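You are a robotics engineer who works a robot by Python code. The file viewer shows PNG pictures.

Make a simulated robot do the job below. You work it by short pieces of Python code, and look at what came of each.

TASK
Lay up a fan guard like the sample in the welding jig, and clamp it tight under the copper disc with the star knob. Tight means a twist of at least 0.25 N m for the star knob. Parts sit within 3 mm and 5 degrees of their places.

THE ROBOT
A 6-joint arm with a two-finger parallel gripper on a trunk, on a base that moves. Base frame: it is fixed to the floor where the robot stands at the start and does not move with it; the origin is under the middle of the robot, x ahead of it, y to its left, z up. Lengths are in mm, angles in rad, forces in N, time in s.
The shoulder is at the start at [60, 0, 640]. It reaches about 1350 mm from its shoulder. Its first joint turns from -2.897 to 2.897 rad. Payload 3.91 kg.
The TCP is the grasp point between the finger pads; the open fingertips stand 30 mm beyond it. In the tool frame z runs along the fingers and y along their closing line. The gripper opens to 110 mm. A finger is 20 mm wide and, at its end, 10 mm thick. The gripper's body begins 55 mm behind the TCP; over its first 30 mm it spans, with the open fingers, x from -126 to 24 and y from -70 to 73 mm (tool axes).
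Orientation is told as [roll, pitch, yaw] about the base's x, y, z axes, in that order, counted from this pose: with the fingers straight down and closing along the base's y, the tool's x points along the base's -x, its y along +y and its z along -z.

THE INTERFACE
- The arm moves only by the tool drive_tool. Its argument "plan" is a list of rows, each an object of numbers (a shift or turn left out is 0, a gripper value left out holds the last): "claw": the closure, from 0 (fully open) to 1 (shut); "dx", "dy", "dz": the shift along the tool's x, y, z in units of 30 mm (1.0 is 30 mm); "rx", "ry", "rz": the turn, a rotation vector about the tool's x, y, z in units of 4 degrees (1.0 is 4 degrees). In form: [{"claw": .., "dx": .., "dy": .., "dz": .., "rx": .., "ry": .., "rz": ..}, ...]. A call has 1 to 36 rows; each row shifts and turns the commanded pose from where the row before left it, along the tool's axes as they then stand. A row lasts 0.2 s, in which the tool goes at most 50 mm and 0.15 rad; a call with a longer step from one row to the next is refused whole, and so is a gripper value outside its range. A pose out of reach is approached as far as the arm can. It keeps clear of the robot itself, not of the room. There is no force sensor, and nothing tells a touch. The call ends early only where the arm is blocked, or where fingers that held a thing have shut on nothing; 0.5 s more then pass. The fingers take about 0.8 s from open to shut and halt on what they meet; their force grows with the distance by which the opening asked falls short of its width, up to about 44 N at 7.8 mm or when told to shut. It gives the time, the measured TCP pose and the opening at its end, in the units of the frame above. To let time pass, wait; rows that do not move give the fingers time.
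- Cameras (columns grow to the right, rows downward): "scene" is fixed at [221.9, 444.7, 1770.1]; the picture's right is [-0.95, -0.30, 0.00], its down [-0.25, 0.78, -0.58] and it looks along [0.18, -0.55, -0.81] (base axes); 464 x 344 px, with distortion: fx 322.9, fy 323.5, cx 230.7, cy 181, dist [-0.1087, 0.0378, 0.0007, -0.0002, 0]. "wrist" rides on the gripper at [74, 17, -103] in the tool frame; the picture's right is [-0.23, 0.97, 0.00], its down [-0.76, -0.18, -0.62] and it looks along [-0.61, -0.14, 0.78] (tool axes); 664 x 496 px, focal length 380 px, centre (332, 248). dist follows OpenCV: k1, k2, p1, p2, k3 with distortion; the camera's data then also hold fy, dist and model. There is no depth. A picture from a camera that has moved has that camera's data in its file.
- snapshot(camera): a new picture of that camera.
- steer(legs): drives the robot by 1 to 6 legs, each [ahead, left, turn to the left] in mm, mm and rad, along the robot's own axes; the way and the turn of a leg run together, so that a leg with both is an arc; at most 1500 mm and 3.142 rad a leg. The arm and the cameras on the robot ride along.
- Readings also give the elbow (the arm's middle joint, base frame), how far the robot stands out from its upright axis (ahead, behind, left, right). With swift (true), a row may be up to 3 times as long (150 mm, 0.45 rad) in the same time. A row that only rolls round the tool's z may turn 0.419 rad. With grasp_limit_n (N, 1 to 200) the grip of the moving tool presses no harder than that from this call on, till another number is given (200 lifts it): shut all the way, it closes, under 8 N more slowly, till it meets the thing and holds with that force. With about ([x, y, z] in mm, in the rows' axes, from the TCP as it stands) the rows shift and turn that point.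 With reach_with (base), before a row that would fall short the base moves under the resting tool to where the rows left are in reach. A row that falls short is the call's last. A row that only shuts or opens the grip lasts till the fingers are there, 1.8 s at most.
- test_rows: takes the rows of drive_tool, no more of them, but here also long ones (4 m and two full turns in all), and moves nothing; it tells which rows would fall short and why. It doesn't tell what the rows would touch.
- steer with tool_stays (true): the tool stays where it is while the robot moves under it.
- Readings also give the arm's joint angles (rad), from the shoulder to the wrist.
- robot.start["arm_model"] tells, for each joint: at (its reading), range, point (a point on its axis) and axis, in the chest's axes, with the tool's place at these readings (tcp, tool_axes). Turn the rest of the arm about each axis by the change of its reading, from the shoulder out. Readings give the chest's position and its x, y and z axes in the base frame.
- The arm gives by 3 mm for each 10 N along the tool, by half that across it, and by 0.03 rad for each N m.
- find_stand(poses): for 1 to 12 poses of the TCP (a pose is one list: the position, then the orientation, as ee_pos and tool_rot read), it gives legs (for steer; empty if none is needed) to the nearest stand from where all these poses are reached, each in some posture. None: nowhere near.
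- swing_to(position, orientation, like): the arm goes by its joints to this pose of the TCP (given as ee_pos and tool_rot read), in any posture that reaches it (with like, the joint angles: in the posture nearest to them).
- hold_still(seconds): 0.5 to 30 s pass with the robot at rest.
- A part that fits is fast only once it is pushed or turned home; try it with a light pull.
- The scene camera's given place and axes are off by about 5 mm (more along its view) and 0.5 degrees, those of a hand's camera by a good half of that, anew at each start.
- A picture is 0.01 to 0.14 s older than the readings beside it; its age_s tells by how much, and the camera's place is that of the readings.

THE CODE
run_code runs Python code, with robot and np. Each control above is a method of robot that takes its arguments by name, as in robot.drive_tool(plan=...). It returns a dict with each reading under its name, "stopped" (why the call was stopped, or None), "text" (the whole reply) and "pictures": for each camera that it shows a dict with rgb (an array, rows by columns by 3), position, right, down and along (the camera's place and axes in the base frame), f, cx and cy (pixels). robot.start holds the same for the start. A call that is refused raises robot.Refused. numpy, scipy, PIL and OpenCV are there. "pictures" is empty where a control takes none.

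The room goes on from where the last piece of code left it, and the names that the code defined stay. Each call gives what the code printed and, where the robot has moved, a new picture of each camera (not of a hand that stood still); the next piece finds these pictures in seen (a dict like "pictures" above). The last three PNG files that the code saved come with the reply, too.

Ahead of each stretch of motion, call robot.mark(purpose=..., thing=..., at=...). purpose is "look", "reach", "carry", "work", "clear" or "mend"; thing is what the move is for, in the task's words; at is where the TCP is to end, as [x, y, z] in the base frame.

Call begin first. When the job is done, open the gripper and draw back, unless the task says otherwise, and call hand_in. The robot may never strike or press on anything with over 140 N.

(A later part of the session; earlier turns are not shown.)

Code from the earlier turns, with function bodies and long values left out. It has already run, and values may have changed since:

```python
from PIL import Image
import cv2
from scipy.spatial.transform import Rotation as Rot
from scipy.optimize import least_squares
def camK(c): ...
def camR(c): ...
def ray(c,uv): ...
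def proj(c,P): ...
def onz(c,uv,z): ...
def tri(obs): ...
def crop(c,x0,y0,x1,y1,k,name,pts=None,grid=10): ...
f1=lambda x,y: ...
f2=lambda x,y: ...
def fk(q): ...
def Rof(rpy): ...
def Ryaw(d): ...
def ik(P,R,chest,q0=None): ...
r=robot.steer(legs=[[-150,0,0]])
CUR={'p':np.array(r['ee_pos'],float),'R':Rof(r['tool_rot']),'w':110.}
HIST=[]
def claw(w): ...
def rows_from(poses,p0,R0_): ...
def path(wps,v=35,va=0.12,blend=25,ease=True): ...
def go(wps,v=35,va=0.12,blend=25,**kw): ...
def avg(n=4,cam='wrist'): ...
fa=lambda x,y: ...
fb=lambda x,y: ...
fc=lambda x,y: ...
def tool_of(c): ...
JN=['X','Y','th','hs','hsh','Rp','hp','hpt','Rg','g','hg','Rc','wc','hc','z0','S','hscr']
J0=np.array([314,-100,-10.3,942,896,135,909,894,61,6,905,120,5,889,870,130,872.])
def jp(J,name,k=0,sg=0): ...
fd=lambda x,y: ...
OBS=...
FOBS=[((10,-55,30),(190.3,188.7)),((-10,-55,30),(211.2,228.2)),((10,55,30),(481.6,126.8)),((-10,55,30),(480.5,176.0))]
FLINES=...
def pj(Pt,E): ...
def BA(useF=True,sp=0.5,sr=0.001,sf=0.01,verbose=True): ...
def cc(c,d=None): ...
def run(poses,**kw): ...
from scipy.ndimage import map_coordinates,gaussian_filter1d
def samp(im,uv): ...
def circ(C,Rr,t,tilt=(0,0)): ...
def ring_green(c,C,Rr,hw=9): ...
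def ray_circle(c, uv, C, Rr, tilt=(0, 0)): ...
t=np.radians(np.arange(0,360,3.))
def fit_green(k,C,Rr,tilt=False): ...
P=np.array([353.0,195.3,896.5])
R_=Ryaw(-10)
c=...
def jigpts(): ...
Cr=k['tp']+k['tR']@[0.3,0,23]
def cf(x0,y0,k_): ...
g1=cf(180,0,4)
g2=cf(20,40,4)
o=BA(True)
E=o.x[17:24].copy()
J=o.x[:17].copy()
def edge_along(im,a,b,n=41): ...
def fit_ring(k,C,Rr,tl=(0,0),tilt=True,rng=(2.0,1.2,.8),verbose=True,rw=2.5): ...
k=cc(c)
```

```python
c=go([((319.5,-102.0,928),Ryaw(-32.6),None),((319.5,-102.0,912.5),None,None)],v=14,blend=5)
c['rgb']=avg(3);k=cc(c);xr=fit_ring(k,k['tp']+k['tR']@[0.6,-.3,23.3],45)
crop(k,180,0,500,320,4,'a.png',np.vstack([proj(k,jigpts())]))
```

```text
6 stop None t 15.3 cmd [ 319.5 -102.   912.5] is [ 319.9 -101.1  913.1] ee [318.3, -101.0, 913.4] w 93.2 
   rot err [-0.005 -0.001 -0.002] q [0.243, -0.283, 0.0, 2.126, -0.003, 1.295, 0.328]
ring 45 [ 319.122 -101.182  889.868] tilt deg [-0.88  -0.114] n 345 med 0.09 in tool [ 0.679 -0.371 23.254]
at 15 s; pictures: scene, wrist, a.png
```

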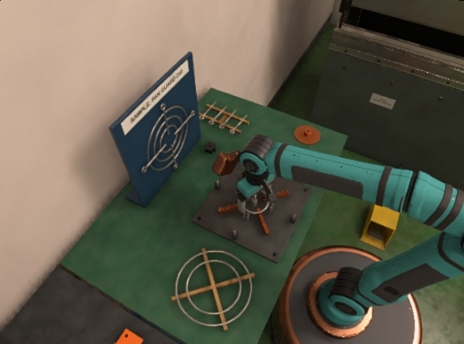

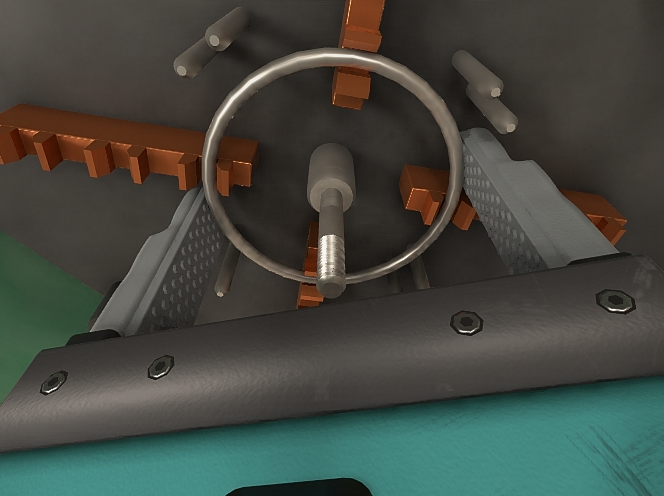

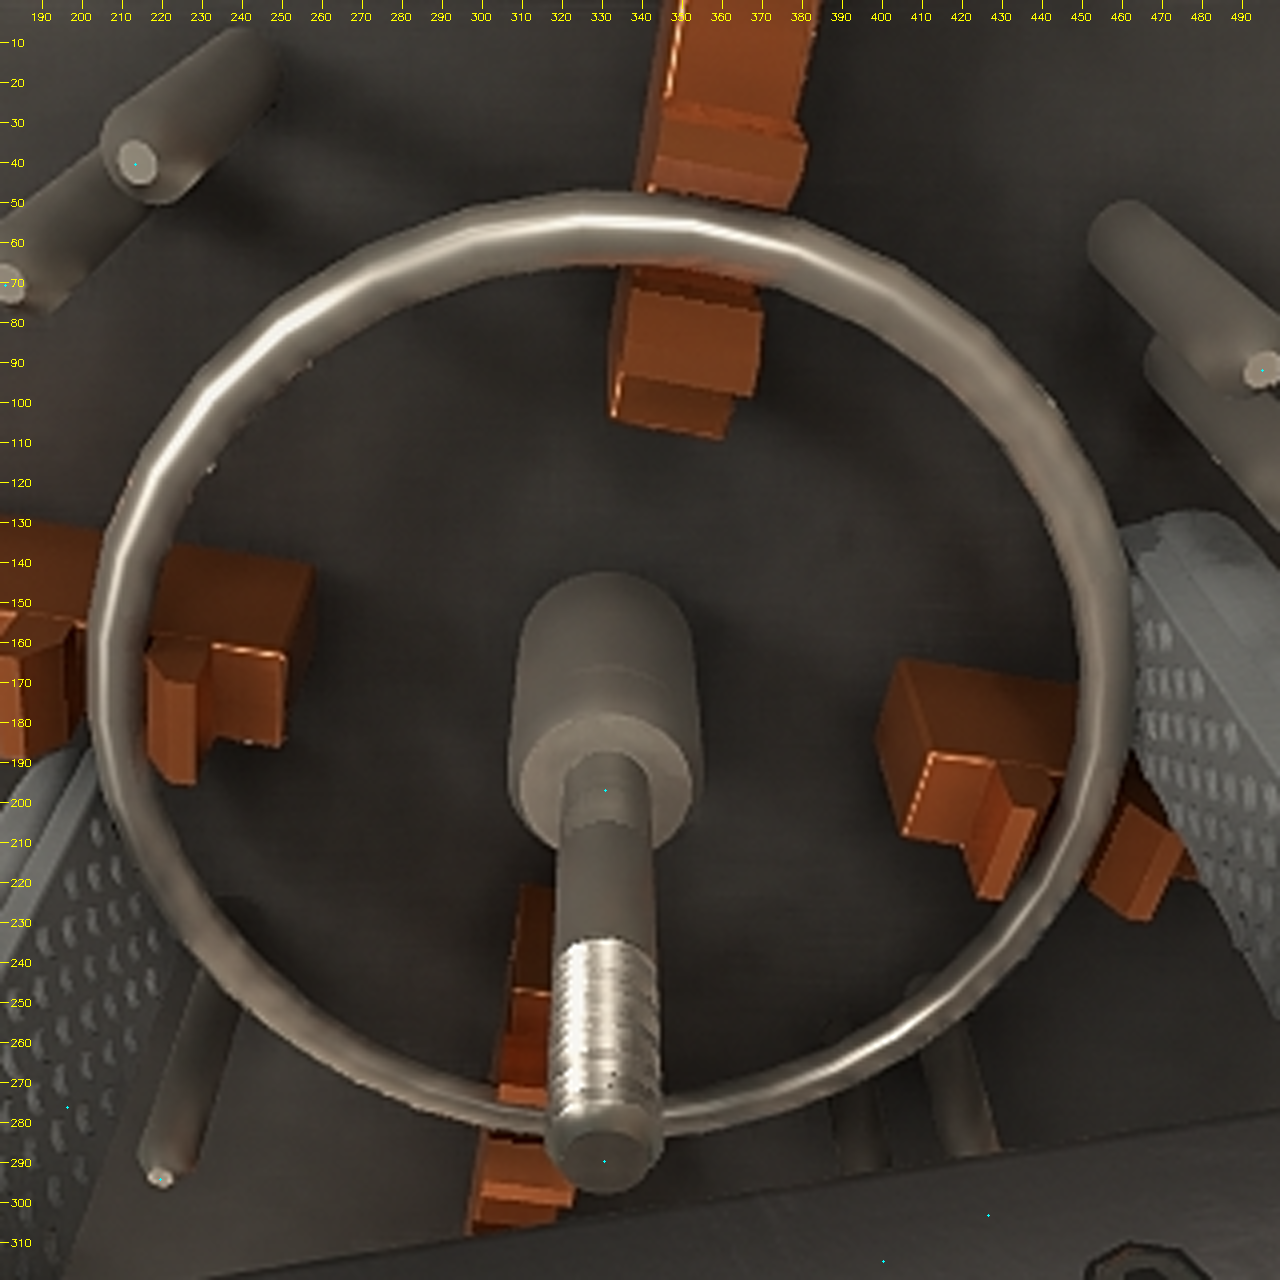

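```python
def u(d): return np.array([np.cos(np.radians(d)),np.sin(np.radians(d)),0])
def Z(P,z): return np.array([P[0],P[1],z],float)
RC0=np.array([353.1,195.5,874.])
robot.mark(purpose='clear',thing='small ring',at=[319.5,-102,985])
p0=CUR['p'].copy();CUR['w']=104
c=run([(p0,CUR['R'],104)]+path([(Z(p0,985),None,None)],v=30))
k=cc(c);xr=fit_ring(k,[319.1,-102,889.3],45)
G=Z(RC0+75*u(259.5),896)
robot.mark(purpose='reach',thing='middle ring',at=G.tolist())
c=go([(Z(p0+(G-p0)*.35,990),Ryaw(-25),70),(Z(G,950),Ryaw(-10.5),20),(Z(G,915),None,None)],v=36,blend=20)
k=cc(c);fit_green(k,RC0,75);fit_green(k,RC0,105)
```

```text
7 stop None t 17.0 cmd [ 319.9 -101.1  985. ] is [ 318.8 -100.   982.2] ee [317.0, -100.4, 983.1] w 103.5 
   rot err [ 0.002 -0.002 -0.   ] q [0.243, -0.298, 0.0, 2.011, -0.002, 1.426, 0.326]
ring 45 [ 318.85  -100.489  889.023] tilt deg [-0.22  -0.226] n 324 med 0.12 in tool [ 0.049 -0.349 93.212]
8 stop None t 19.3 cmd [339.4 121.8 915. ] is [340.8 119.3 917.7] ee [338.3, 119.8, 917.8] w 20.5 
   rot err [ 0.002  0.002 -0.   ] q [-0.269, -0.241, 0.0, 2.082, 0.003, 1.3, 0.45]
75 [354.322 195.117 873.937   2.504   0.      0.   ] 22 0.09 in tool [ 0.4   76.919 43.905]
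105 [354.626 194.831 873.057   2.406   0.      0.   ] 13 0.11 in tool [ 0.047 76.692 44.784]
at 19 s; pictures: scene, wrist
```

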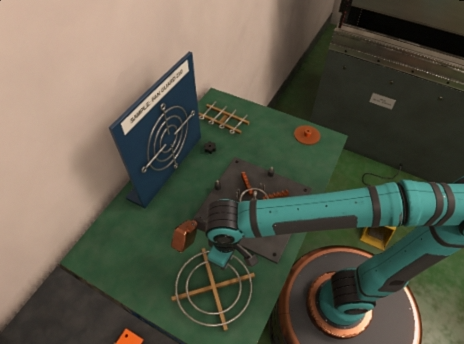

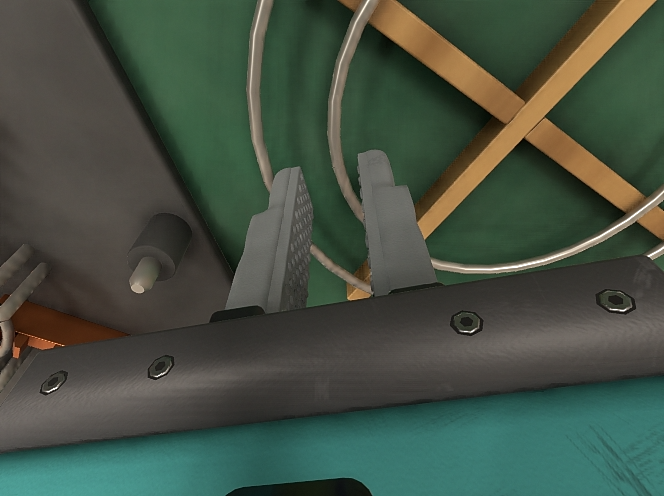

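```python
F=np.array([[sx*9.7,sy*10,z] for z in (30,20,10,0,-10) for sx in (1,-1) for sy in (-1,1)],float)
crop(k,260,135,400,260,8,'a.png',pj(F,E))
P=CUR['p']+CUR['R']@[0.3,1.8,22.5];R_=Ryaw(-10.5)
c=run(path([(P,R_,None)],v=12)+[(P,R_,None),(P,R_,0)])
k=cc(c);fit_green(k,RC0,75,True)
robot.mark(purpose='carry',thing='middle ring',at=Z(np.array([319,-102,0])+75*u(235.5),911).tolist())
c=go([(CUR['p']+[0,0,30],R_,None)],v=12)
k=cc(c);fit_green(k,RC0+[0,0,28],75,True)
```

```text
9 stop None t 20.8 cmd [340.8 121.2 895.2] is [339.5 122.2 894.9] ee [336.9, 121.5, 895.3] w 4.8 
   rot err [0.004 0.003 0.   ] q [-0.276, -0.232, 0.0, 2.117, 0.003, 1.257, 0.457]
75 [298.913 219.66  994.84   -0.     -0.      0.   ] 9 0.0 in tool [ 57.946  88.792 -99.48 ]
10 stop None t 22.4 cmd [339.5 122.2 924.9] is [337.8 123.6 923.9] ee [338.1, 123.1, 924.8] w 4.8 
   rot err [ 0.001 -0.001  0.   ] q [-0.279, -0.243, 0.0, 2.073, 0.002, 1.309, 0.459]
Traceback (most recent call last):
  File "code23", line 9, in <module>
    k=cc(c);fit_green(k,RC0+[0,0,28],75,True)
            ~~~~~~~~~^^^^^^^^^^^^^^^^^^^^^^^^
  File "code17", line 9, in fit_green
    o_=least_squares(f,np.r_[C,2.5,0,0],loss='soft_l1',f_scale=.3);C=o_.x[:3]
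  File "code17", line 8, in f
    return np.r_[ray_circle(k,e[:,0],x[:3],Rr,tl)+x[3],ray_circle(k,e[:,1],x[:3],Rr,tl)-x[3],x[4:6]*0.01]
                              ~^^^^^
IndexError: too many indices for array: array is 1-dimensional, but 2 were indexed
at 22 s; pictures: scene, wrist, a.png
```

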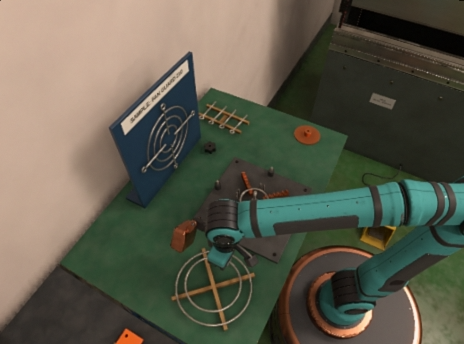

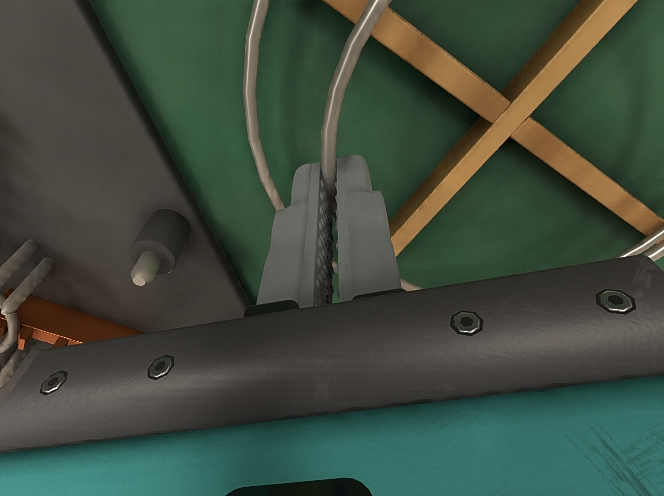

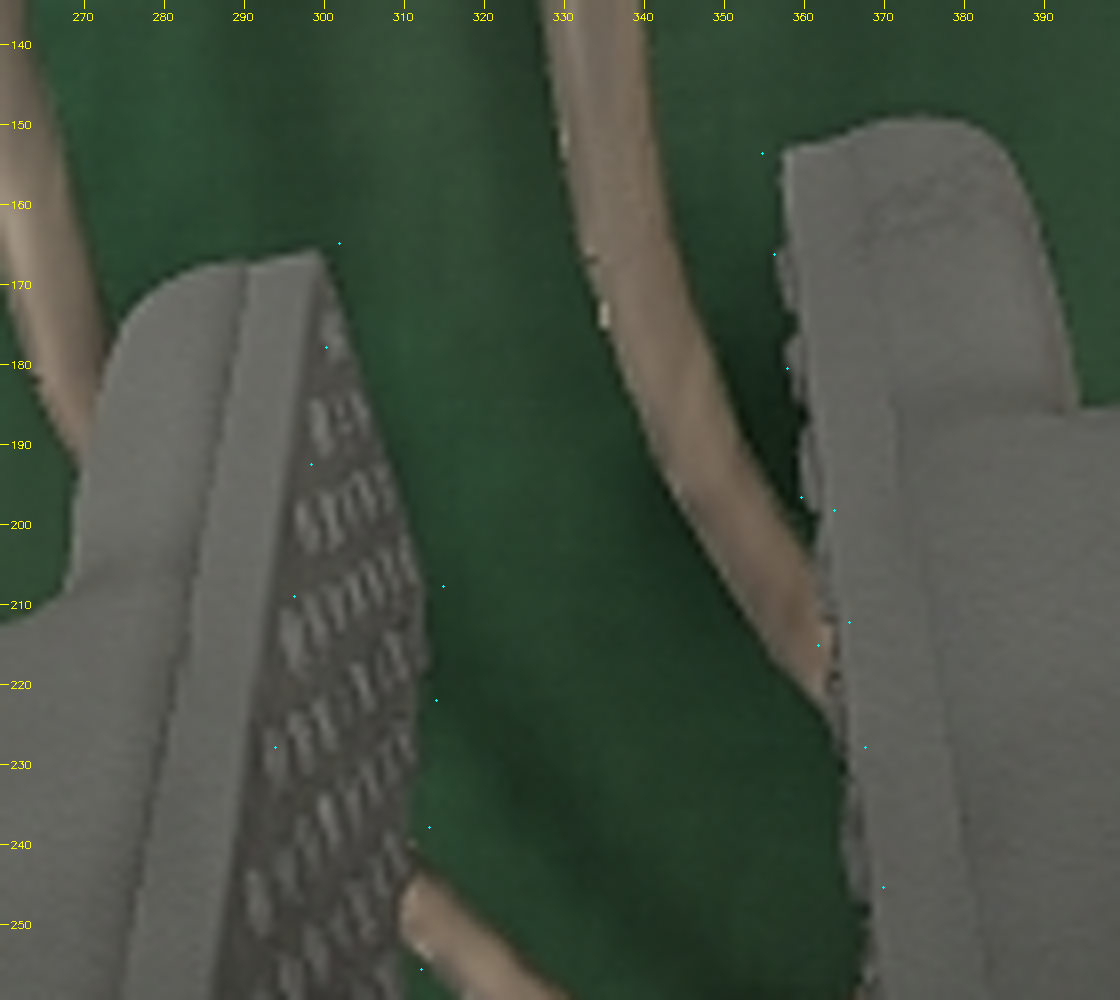

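```python
g3=cf(260,135,8)
FOBS+= [((10,-10.15,30),g3(320,251)),((10,10.15,30),g3(781,148)),((-10,-10.15,30),g3(424,590))]
FLINES+=[((10,-10.15),g3(210,997))]
def BA(sp=0.6,sr=0.001,sf=0.01,verbose=True):
    ids=list(OBS)
    def f(x):
        J=x[:17];E=x[17:24];fw,fz,fy=x[24:27];res=[]
        for n,i in enumerate(ids):
            d=x[27+6*n:33+6*n];p,R=tool_of(HIST[i]);p=p+d[:3];R=Rot.from_rotvec(d[3:]).as_matrix()@R
            Pw=np.array([jp(J,*k) for k,uv in OBS[i]]);uv=np.array([uv for k,uv in OBS[i]])
            res+=list(((pj((Pw-p)@R,E)-uv)/0.3).ravel())
        ff=lambda P,z:[P[0]*(1+fw/10),P[1]+np.sign(P[1])*fy,z+fz]
        for P,uv in FOBS: res+=list((pj(ff(P,P[2]),E)-uv)/0.4)
        for P,uv in FLINES:
            a=pj(ff(P,30),E);b=pj(ff(P,-10),E);t=(b-a)/np.linalg.norm(b-a);v=np.array(uv)-a;res.append((t[0]*v[1]-t[1]*v[0])/0.5)
        for n,i in enumerate(ids):
            d=x[27+6*n:33+6*n];res+=list(d[:3]/sp)+list(d[3:]/sr)
        res+=list(E[:3]/3)+list(E[3:6]/0.006)+[E[6]/sf,fw/0.5,fz/0.5,fy/1.]
        return np.array(res)
    o=least_squares(f,np.r_[J0,np.zeros(10+6*len(ids))],x_scale='jac');x=o.x
    if verbose:
        print('cost',o.cost*2,len(o.fun)-len(x));print({k:round(float(v),1) for k,v in zip(JN,x[:17])});print('E',x[17:20],np.degrees(x[20:23]),x[23:27]);print(x[27:].reshape(-1,6)*[1,1,1,1000,1000,1000])
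    return o
OBS[6]=[(('stud',),g1(604,1163)),(('sh',),g1(606,787)),(('g',2,-1),g1(137,162)),(('g',1,1),g1(1262,370)),(('g',3,1),g1(160,1178))]
o=BA();E=o.x[17:24].copy();J=o.x[:17].copy()
k=cc(HIST[10]);Cr=k['tp']+k['tR']@[0,75,20]
xr=fit_ring(k,Cr,75)
Sn=dict(seen['scene']);Sn['rgb']=avg(4,'scene')
crop(Sn,165,235,265,335,10,'a.png',np.vstack([proj(Sn,circ(Cr,75,t)),proj(Sn,circ(RC0+[0,0,1.5],105,t))]))
crop(k,250,0,664,320,3,'b.png',proj(k,circ(Cr,75,t)),grid=20)
```

```text
cost 102.7810509511985 112
{'X': 318.0, 'Y': -101.4, 'th': -10.1, 'hs': 943.3, 'hsh': 896.0, 'Rp': 135.3, 'hp': 909.2, 'hpt': 894.5, 'Rg': 60.1, 'g': 6.2, 'hg': 906.4, 'Rc': 119.9, 'wc': 4.6, 'hc': 889.0, 'z0': 869.5, 'S': 130.1, 'hscr': 871.6}
E [-1.715 -1.962  0.971] [ 0.327 -0.18   0.108] [ 0.    -0.125 -0.027  1.037]
[[-0.509  0.564 -0.165 -0.13   0.632  0.033]
 [ 0.534  0.158  0.249  0.895 -1.035 -0.521]
 [ 0.114 -0.4   -0.004 -0.546  0.366  0.243]
 [-0.139 -0.322 -0.079 -0.145 -0.069  0.657]]
ring 75 [351.704 196.814 901.386] tilt deg [-2.575 -0.966] n 86 med 0.12 in tool [-0.327 74.472 22.59 ]
at 22 s; pictures: a.png, b.png
```

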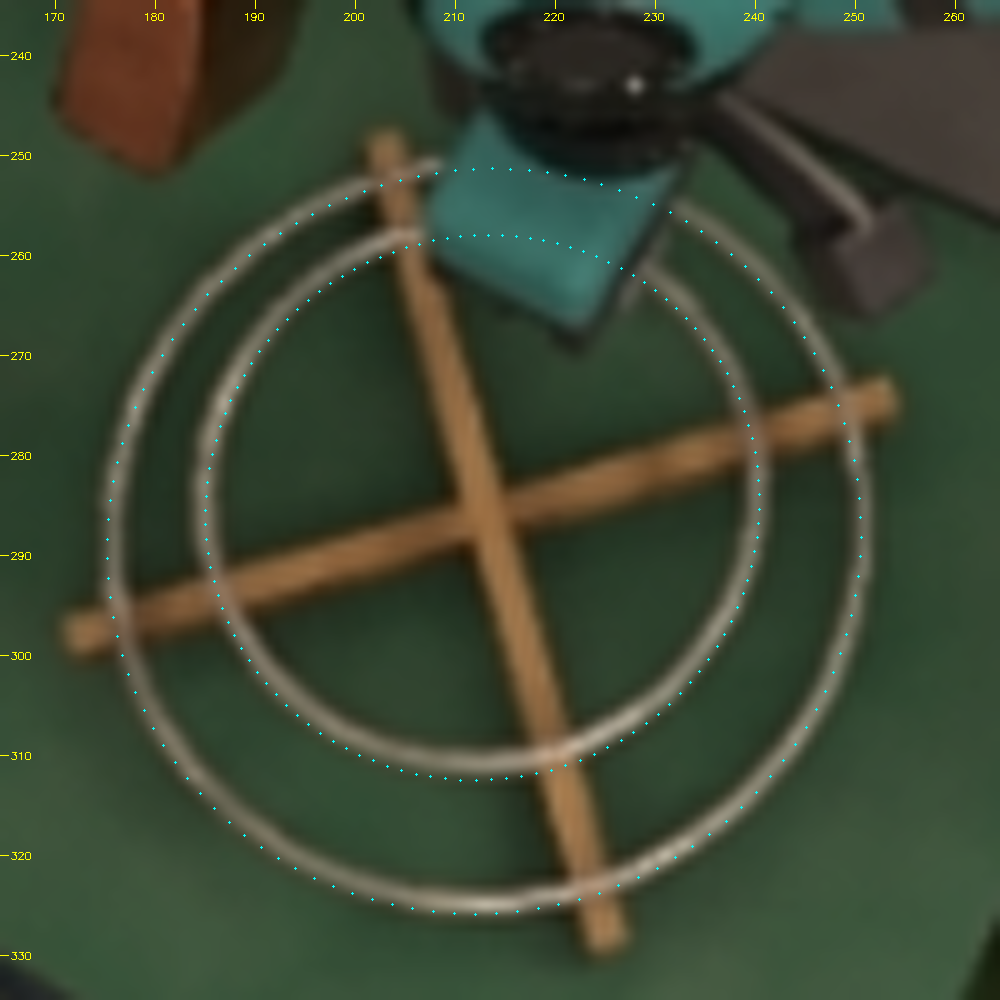

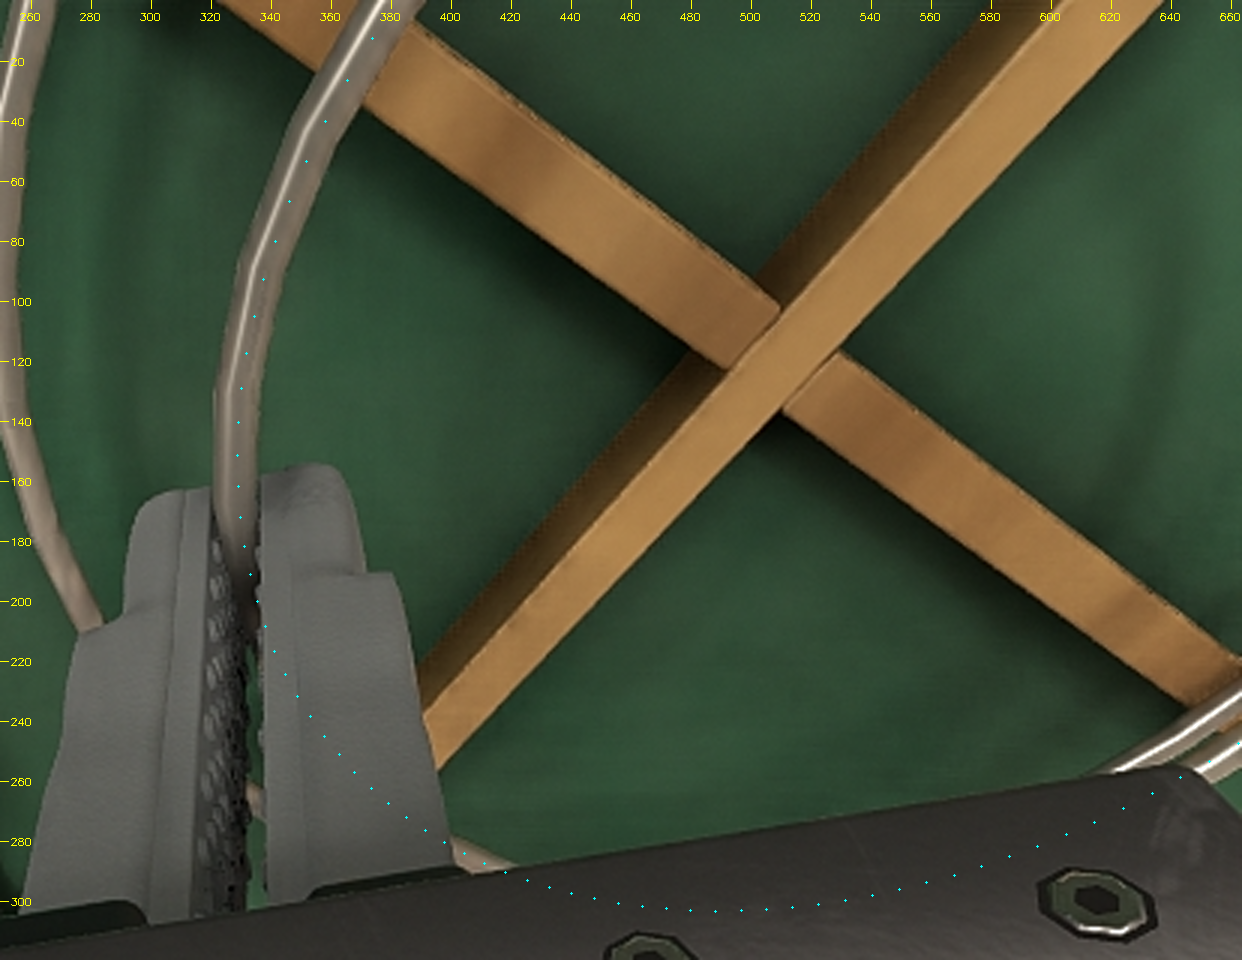

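```python
def held(k,x):
    Rt=Rot.from_rotvec([x[3],x[4],0]).as_matrix()
    return k['tR'].T@(x[:3]-k['tp']),k['tR'].T@Rt[:,2]
def level(R,nt):
    n=R@nt;ax=np.cross(n,[0,0,1]);return Rot.from_rotvec(ax).as_matrix()@R
def refit(c,h,Rr):
    k=cc(c);n=k['tR']@h[1];x=fit_ring(k,k['tp']+k['tR']@h[0],Rr,tl=np.array([-n[1],n[0]]));return k,x
h=held(k,xr);print(h)
JC=np.array([J[0],J[1],0])
Rp=level(Ryaw(-34.5),h[1]*[.5,1,1])
T=lambda z:Z(JC,z)-Rp@h[0]
p0=CUR['p']
c=go([(Z(p0+[0,-10,0],975),None,None),(Z(p0+[-10,-70,0],1000),Ryaw(-16),None),(T(975),Rp,None),(T(920),None,None)],v=28,blend=20)
c['rgb']=avg(3);k,xr=refit(c,h,75)
crop(k,100,0,664,330,2,'a.png',np.vstack([proj(k,jigpts()),proj(k,circ(xr[:3],75,t,xr[3:]))]),grid=20)
```

```text
(array([-0.327, 74.472, 22.59 ]), array([ 0.024,  0.042, -0.999]))
11 stop None t 26.3 cmd [ 275.3 -163.5  939.5] is [ 277.3 -163.6  941.5] ee [277.0, -164.6, 942.7] w 4.8 
   rot err [-0.004  0.001  0.004] q [0.442, -0.321, 0.0, 2.101, 0.04, 1.363, 0.147]
ring 75 [ 319.129 -101.316  918.264] tilt deg [-3.751  3.081] n 96 med 0.18 in tool [ 0.214 74.107 26.059]
at 26 s; pictures: scene, wrist, a.png
```

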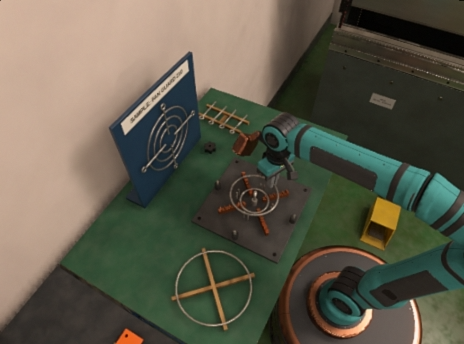

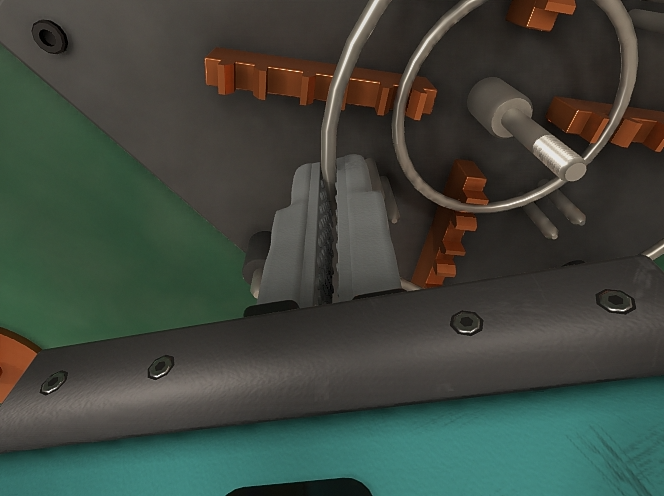

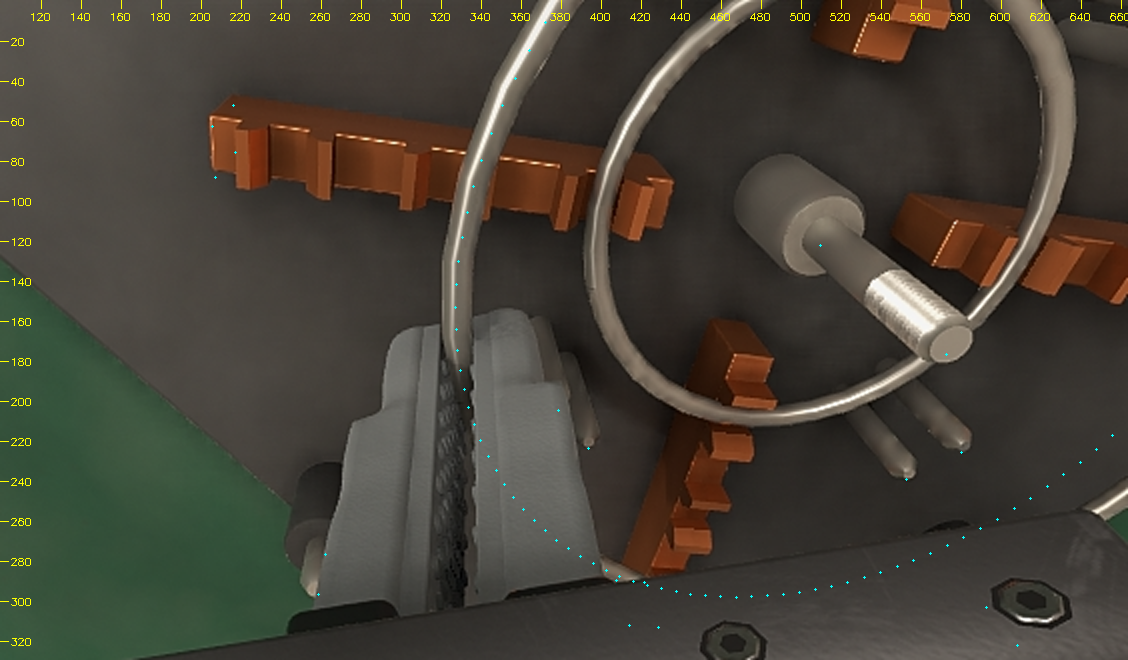

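```python
def locate(c,obs,sp=1.5,sr=0.0015):
    p,R=tool_of(c);Pw=np.array([jp(J,*k_) if isinstance(k_[0],str) else k_ for k_,uv in obs]);uv=np.array([uv for k_,uv in obs])
    def f(d): return np.r_[((pj((Pw-p-d[:3])@(Rot.from_rotvec(d[3:]).as_matrix()@R),E)-uv)/0.35).ravel(),d[:3]/sp,d[3:]/sr]
    o_=least_squares(f,np.zeros(6),x_scale='jac');print('pose corr',o_.x[:3],o_.x[3:]*1000,'res',(o_.fun[:-6]*.35).round(1));return o_.x
g=cf(100,0,2)
OBS[11]=[(('stud',),g(950,343)),(('sh',),g(823,235)),(('scr',2),(49,36)),(('ct',2,-1),g(209,115)),(('cb',2,-1),g(232,95)),(('g',0,-1),g(909,473)),(('g',0,1),g(964,445))]
d=locate(c,OBS[11]);k=cc(c,d)
n=k['tR']@[0,0,-1];xr=fit_ring(k,k['tp']+k['tR']@[0,74.6,20],75,tl=np.array([-n[1],n[0]]),rng=(1.2,.8));h=held(k,xr);print(h)
fit_ring(k,[318,-101,891.5],45)
crop(k,100,0,664,330,2,'a.png',np.vstack([proj(k,jigpts()),proj(k,circ(xr[:3],75,t,xr[3:]))]),grid=20)
for i,c_ in enumerate(HIST):
    p,Rk,_=fk(c_['q']);pt,Rt=tool_of(c_);print(i,pt-p,c_['ee']-p,Rot.from_matrix(Rt@Rk.T).as_rotvec()*1000)
```

```text
pose corr [ 1.377 -1.315  0.099] [-1.219  1.038  0.372] res [ 0.2 -0.  -0.4  0.1 -0.3  0.5  0.6 -0.1 -0.1 -0.4 -0.1 -0.   0.1  0.1]
ring 75 [ 320.496 -102.3    926.633] tilt deg [ 2.916 -1.706] n 79 med 0.14 in tool [ 0.47  74.712 17.689]
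(array([ 0.47 , 74.712, 17.689]), array([ 0.007, -0.023, -1.   ]))
ring 45 [ 318.062 -100.753  891.94 ] tilt deg [-0.055 -0.082] n 274 med 0.09 in tool [ 2.968 73.382 52.385]
0 [-85.836  -2.734 636.967] [-86.478  -1.004 636.601] [ 2.407  2.141 -0.01 ]
1 [-87.516  -2.044 636.911] [-88.159  -2.782 636.715] [0.454 4.237 0.952]
2 [-86.475  -0.931 638.015] [-86.518  -1.398 638.159] [0.772 0.63  0.355]
3 [-86.922  -0.574 637.203] [-87.581  -0.843 637.088] [ 1.075  5.066 -2.521]
4 [-86.366  -1.728 635.827] [-86.231  -1.866 637.118] [-0.154  4.209 -2.893]
5 [-86.398  -1.523 636.679] [-87.224  -1.586 636.973] [ 0.939  4.164 -0.829]
6 [-85.308  -1.577 637.015] [-86.871  -1.448 637.292] [ 1.122  3.082 -0.849]
7 [-86.157  -0.776 637.206] [-87.92   -1.219 638.072] [ 1.812  0.246 -2.559]
8 [-84.959  -0.932 636.402] [-87.418  -0.473 636.467] [ 0.895  3.075 -1.605]
9 [-85.561  -1.072 636.37 ] [-88.112  -1.73  636.771] [ 3.054  3.273 -1.1  ]
10 [-87.069  -0.814 636.854] [-86.766  -1.349 637.728] [ 0.156  2.969 -2.75 ]
11 [-87.468  -1.068 636.062] [-87.771  -2.063 637.227] [ 3.157  5.245 -0.416]
at 26 s; pictures: a.png
```

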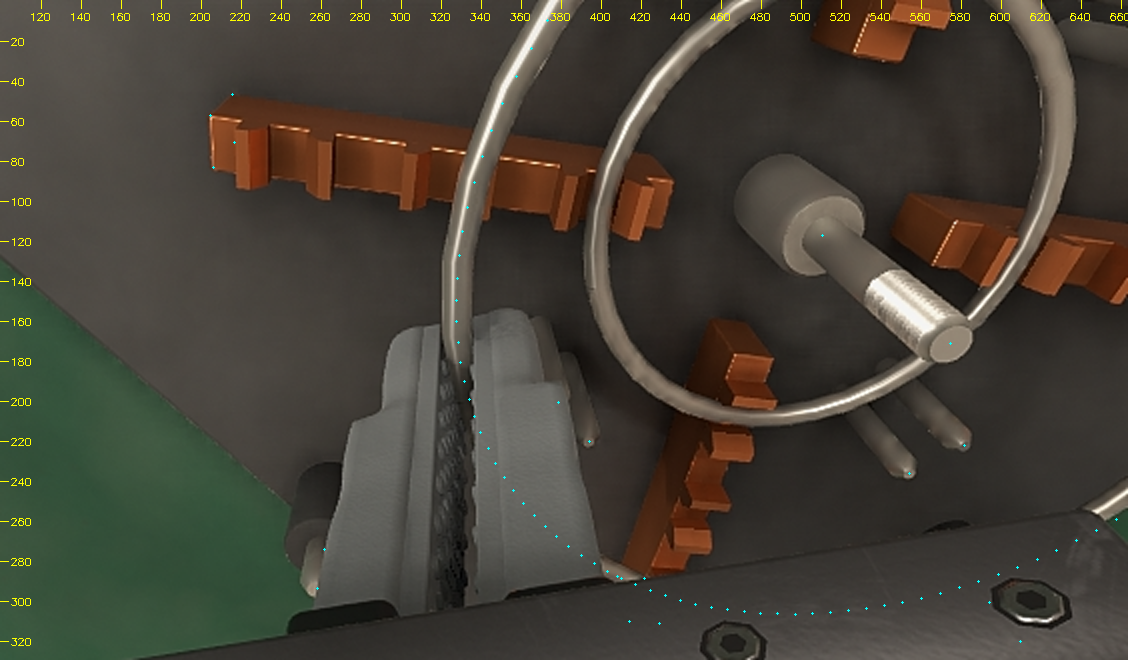

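```python
def H(p,R): M=np.eye(4);M[:3,:3]=R;M[:3,3]=p;return M
tool_cam=tool_of
M=H(np.array(r['ee_pos']),Rof(r['tool_rot']));chain=[]
for i,c_ in enumerate(HIST):
    if i<2: M=H(*c_['cmd'])
    else: M=M@np.linalg.inv(H(*tool_cam(HIST[i-1])))@H(*c_['cmd'])
    chain.append(M)
# chest pose for FK
Rch=Rot.from_matrix([x_@fk(c_['q'])[1].T for c_ in HIST for x_ in(tool_cam(c_)[1],Rof(c_['rot']))]).mean().as_matrix()
Pf=np.array([fk(c_['q'])[0] for c_ in HIST]);Pm=np.array([(tool_cam(c_)[0]+c_['ee'])/2 for c_ in HIST])
print('cam-ee in tool',np.mean([Rof(c_['rot']).T@(tool_cam(c_)[0]-c_['ee']) for c_ in HIST],0), np.mean([Rot.from_matrix(Rof(c_['rot']).T@tool_cam(c_)[1]).as_rotvec() for c_ in HIST],0)*1000)
def tool_of(c):
    p,R=tool_cam(c)
    if 'ee' not in c: return p,R
    return (p+c['ee'])/2,Rot.from_matrix([R,Rof(c['rot'])]).mean().as_matrix()
def f(x):
    D=H(x[:3],Rot.from_rotvec(x[3:]).as_matrix());O=H([300,0,900],np.eye(3));D=O@D@np.linalg.inv(O)
    return np.concatenate([np.r_[tool_of(c_)[0]-(D@M)[:3,3],300*Rot.from_matrix(tool_of(c_)[1]@(D@M)[:3,:3].T).as_rotvec()] for c_,M in zip(HIST,chain)])
o_=least_squares(f,np.zeros(6),x_scale='jac');print(o_.x);print(o_.fun.reshape(-1,6)*[1,1,1,3.33,3.33,3.33])
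```

```text
cam-ee in tool [-0.769  0.431  0.396] [ 0.626 -0.049  1.186]
[-2.271  0.596  1.141 -0.003 -0.001  0.002]
[[ 0.85  -0.165 -0.88  -3.863 -0.444 -3.184]
 [-0.765 -0.161 -0.08  -1.69  -0.088  3.35 ]
 [-0.833  0.065 -0.781 -4.826 -2.438  3.228]
 [-0.771  0.903  0.369  0.618 -1.192  0.092]
 [ 0.288  0.606  0.883  6.219  3.085 -5.273]
 [ 0.612 -1.165  0.336  1.452  0.172  1.247]
 [ 0.574 -0.181  0.953 -3.45  -0.446 -0.885]
 [-0.654  1.001 -1.517 -1.706 -2.021 -1.007]
 [ 0.966 -1.162  0.353  0.188 -0.929 -2.089]
 [-0.362 -0.78   0.181  1.826  1.477 -2.039]
 [-0.529  0.671 -0.556  4.69   1.41  -1.417]
 [ 0.623  0.37   0.739 -0.97   3.     2.103]]
at 26 s; pictures: none, as the robot has not moved
```

```python
x=o_.x;O=H([300,0,900],np.eye(3));D=O@H(x[:3],Rot.from_rotvec(x[3:]).as_matrix())@np.linalg.inv(O)
for c_,M in zip(HIST,chain): c_['cmd']=((D@M)[:3,3],(D@M)[:3,:3])
CUR['p'],CUR['R']=HIST[-1]['cmd']
def run(poses,**kw):
    rows=rows_from(poses,CUR['p'],CUR['R'])
    x=robot.drive_tool(plan=rows,**kw)
    P=np.array(poses[-1][0]);Rn=poses[-1][1]
    for q in poses:
        if q[2] is not None: CUR['w']=q[2]
    CUR['p'],CUR['R']=P.copy(),Rn.copy()
    c=dict(robot.snapshot(camera='wrist')['pictures']['wrist'])
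    c['cmd']=(P,Rn);c['ee']=np.array(x['ee_pos']);c['rot']=np.array(x['tool_rot']);c['q']=x['joint angles'];c['w']=x['gripper_width'];c['stopped']=x['stopped']
    HIST.append(c);p,R=tool_of(c)
    print(len(HIST)-1,'stop',x['stopped'],'t',x['clock'],'cmd',P.round(1),'err',(p-P).round(1),'rot err mrad',(1000*Rot.from_matrix(R@Rn.T).as_rotvec()).round(),'w',x['gripper_width'],'q',x['joint angles'])
    if x['stopped']: raise RuntimeError(x['text'])
    return c
o=BA();E=o.x[17:24].copy();J=o.x[:17].copy();JC=np.array([J[0],J[1],0])
for n_,i in enumerate(OBS): print(i,'true-cmd',tool_of(HIST[i])[0]+o.x[27+6*n_:30+6*n_]-HIST[i]['cmd'][0])
h=(np.array([0.3,74.6,19.3]),np.array([0,0,-1.]));Rp=Ryaw(-34.5)
T=lambda z:Z(JC,z)-Rp@h[0]
zs=J[13]+2.5
c=go([(T(zs+16)-[.6,-.3,0],Rp,None),(T(zs-.3)-[.6,-.3,0],None,None)],v=12,blend=5)
c['rgb']=avg(3);k,xr=refit(c,h,75);fit_ring(k,Z(JC,zs),45)
crop(k,100,0,664,330,2,'a.png',np.vstack([proj(k,jigpts())]),grid=20)
```

```text
cost 117.0402246756246 126
{'X': 316.9, 'Y': -101.0, 'th': -10.2, 'hs': 944.0, 'hsh': 897.0, 'Rp': 134.7, 'hp': 910.0, 'hpt': 895.5, 'Rg': 59.8, 'g': 6.2, 'hg': 907.2, 'Rc': 119.4, 'wc': 4.5, 'hc': 889.9, 'z0': 870.5, 'S': 129.5, 'hscr': 872.5}
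E [-1.748 -1.846  1.014] [ 0.334 -0.133  0.097] [ 0.    -0.129 -0.033  1.026]
[[-0.471  0.354 -0.252  0.446  0.709 -0.56 ]
 [ 0.415  0.424  0.142  1.345 -1.143 -0.014]
 [-0.426 -0.201  0.142 -0.758  0.601 -0.193]
 [-0.284 -0.231  0.192 -0.171 -0.187  0.258]
 [ 0.766 -0.344 -0.224 -0.754  0.394  0.704]]
0 true-cmd [ 0.379  0.188 -1.132]
1 true-cmd [-0.351  0.263  0.063]
5 true-cmd [ 0.186 -1.367  0.478]
6 true-cmd [ 0.29  -0.413  1.145]
11 true-cmd [1.39  0.025 0.515]
12 stop None t 27.5 cmd [ 274.3 -162.4  911.4] err [0.7 0.7 0.5] rot err mrad [ 3. -1. -7.] w 4.8 q [0.422, -0.321, 0.0, 2.157, 0.003, 1.306, 0.185]
ring 75 [ 318.377 -102.488  878.622] tilt deg [-7.773  4.929] n 96 med 0.15 in tool [-1.746 73.271 33.554]
ring 45 [ 317.793 -100.043  892.144] tilt deg [-0.05  -0.142] n 254 med 0.1 in tool [ 0.139 74.987 20.038]
at 28 s; pictures: scene, wrist, a.png
```

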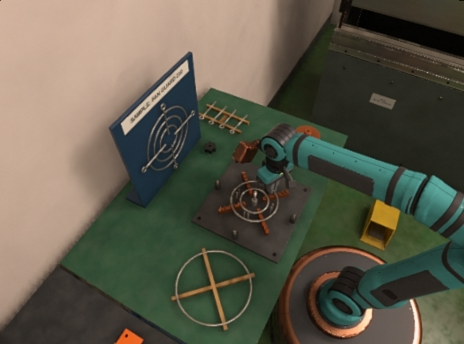

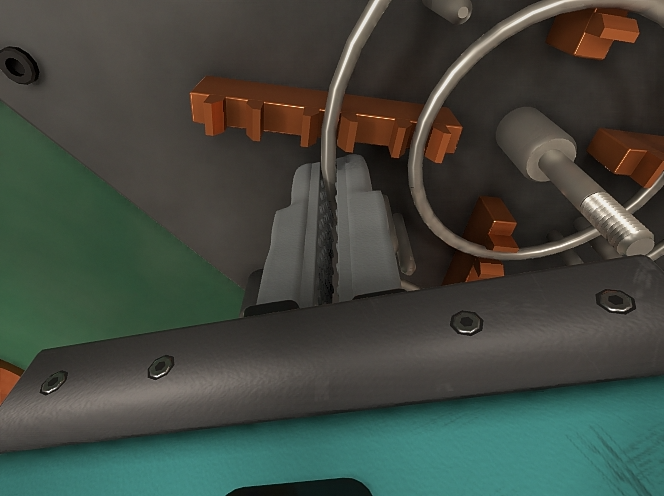

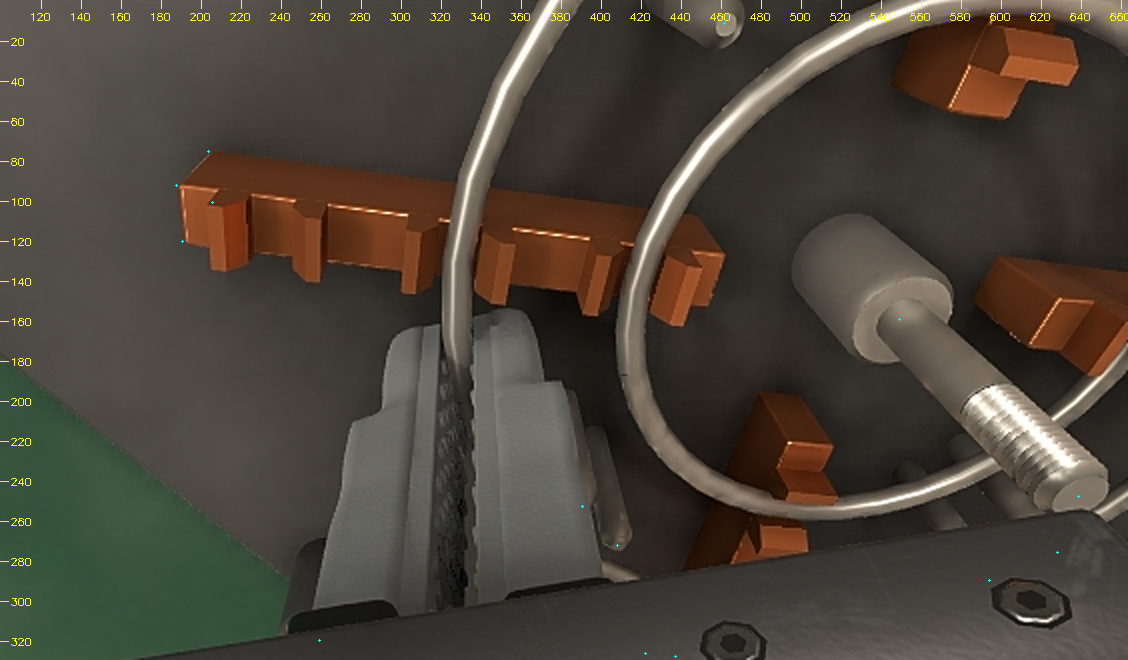

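```python
robot.mark(purpose='clear',thing='middle ring',at=Z(CUR['p'],975).tolist())
p0=CUR['p'].copy();CUR['w']=17
c=run([(p0,CUR['R'],17)]+path([(Z(p0,950),None,None),(Z(p0+[5,25,0],990),None,None)],v=30,blend=15))
k=cc(c);fit_ring(k,Z(JC,zs),45);fit_ring(k,Z(JC,zs),75);Image.fromarray(c['rgb']).save('a.png')
RC0=np.mean([fit_green(cc(HIST[i]),RC0+[0,0,1],105)[:3] for i in (2,3,8)],0)
G=Z(RC0+104.7*u(245),RC0[2]+19)
robot.mark(purpose='reach',thing='big ring',at=G.tolist())
c=go([(Z(p0+(G-p0)*.45,992),None,None),(Z(G,950),Ryaw(-25),20),(Z(G,916),None,None)],v=36,blend=20)
k=cc(c);xg=fit_green(k,RC0,105);print(RC0)
```

```text
13 stop None t 29.3 cmd [ 279.3 -137.4  990. ] err [-1.2  0.5  0.6] rot err mrad [3. 0. 4.] w 17.3 q [0.36, -0.344, 0.0, 2.03, 0.003, 1.457, 0.239]
ring 45 [ 316.461 -100.     892.55 ] tilt deg [0.061 0.029] n 321 med 0.13 in tool [-11.167  51.856  98.121]
ring 75 [ 316.353 -100.352  892.102] tilt deg [ 0.242 -0.227] n 216 med 0.16 in tool [-11.277  51.503  98.569]
105 [352.096 196.168 876.486   2.467   0.      0.   ] 69 0.17 in tool [-32.553  43.254 112.916]
105 [351.12  195.732 876.143   2.333   0.      0.   ] 12 0.13 in tool [ 1.89  -1.686 22.112]
105 [352.259 195.577 875.361   2.391   0.      0.   ] 13 0.15 in tool [ 1.247 76.96  42.578]
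14 stop None t 31.6 cmd [307.6 100.9 916. ] err [-0.   1.2 -0.6] rot err mrad [-0.  0.  1.] w 20.4 q [-0.251, -0.3, 0.0, 2.135, 0.0, 1.307, 0.688]
105 [351.307 195.308 876.141   2.45    0.      0.   ] 12 0.12 in tool [ -0.356 102.988  39.189]
[351.825 195.825 875.997]
at 32 s; pictures: scene, wrist, a.png
```

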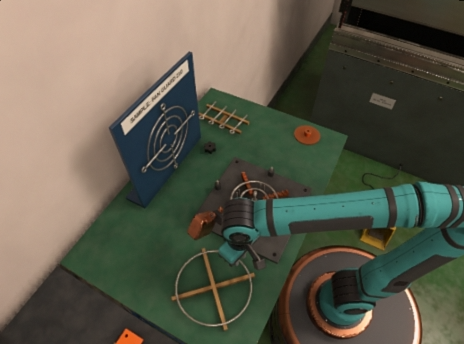

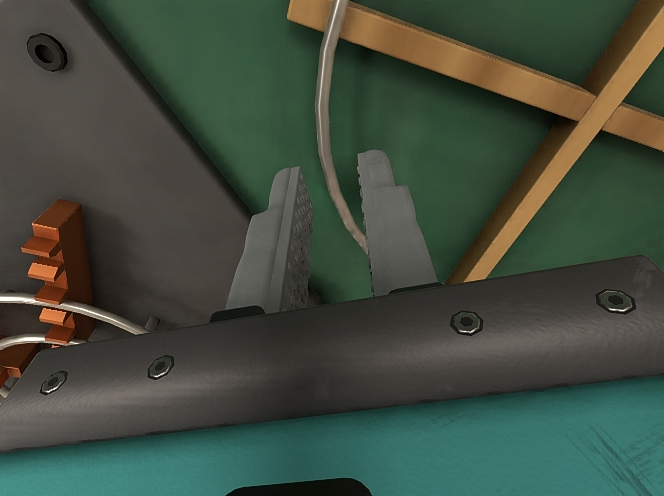

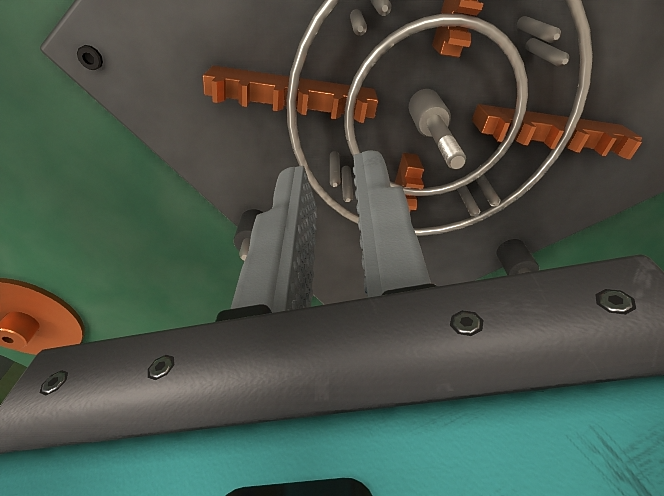

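```python
R_=CUR['R'];P=CUR['p']+R_@[-0.2,-1.2,20.3]
c=run(path([(P,R_,None)],v=12)+[(P,R_,None),(P,R_,0)])
Rp=Ryaw(-25);h=(np.array([0.,104.6,19.3]),np.array([0,0,-1.]))
T=lambda z:Z(JC,z)-Rp@h[0]
robot.mark(purpose='carry',thing='big ring',at=T(zs).tolist())
c=go([(CUR['p']+[0,0,35],R_,None)],v=13)
k=cc(c);Cr=k['tp']+k['tR']@h[0]
Sn=dict(robot.snapshot(camera='scene')['pictures']['scene']);Sn['rgb']=avg(4,'scene')
crop(Sn,165,235,265,335,10,'a.png',np.vstack([proj(Sn,circ(Cr,105,t))]))
kk=dict(k);kk['rgb']=np.dstack([HIST[-2]['rgb'][...,0],c['rgb'][...,0],c['rgb'][...,0]])
crop(kk,250,0,664,320,3,'b.png',pj(circ(h[0],105,t),E),grid=20)
```

```text
15 stop None t 33.0 cmd [307.3  99.8 895.7] err [0.3 1.  0.5] rot err mrad [-1.  2.  2.] w 4.2 q [-0.248, -0.293, 0.0, 2.166, 0.0, 1.269, 0.684]
16 stop None t 34.3 cmd [307.3  99.8 930.7] err [-0.8  0.1  1.1] rot err mrad [-1.  3.  1.] w 4.2 q [-0.248, -0.307, 0.0, 2.112, 0.0, 1.339, 0.682]
at 34 s; pictures: scene, wrist, a.png, b.png
```

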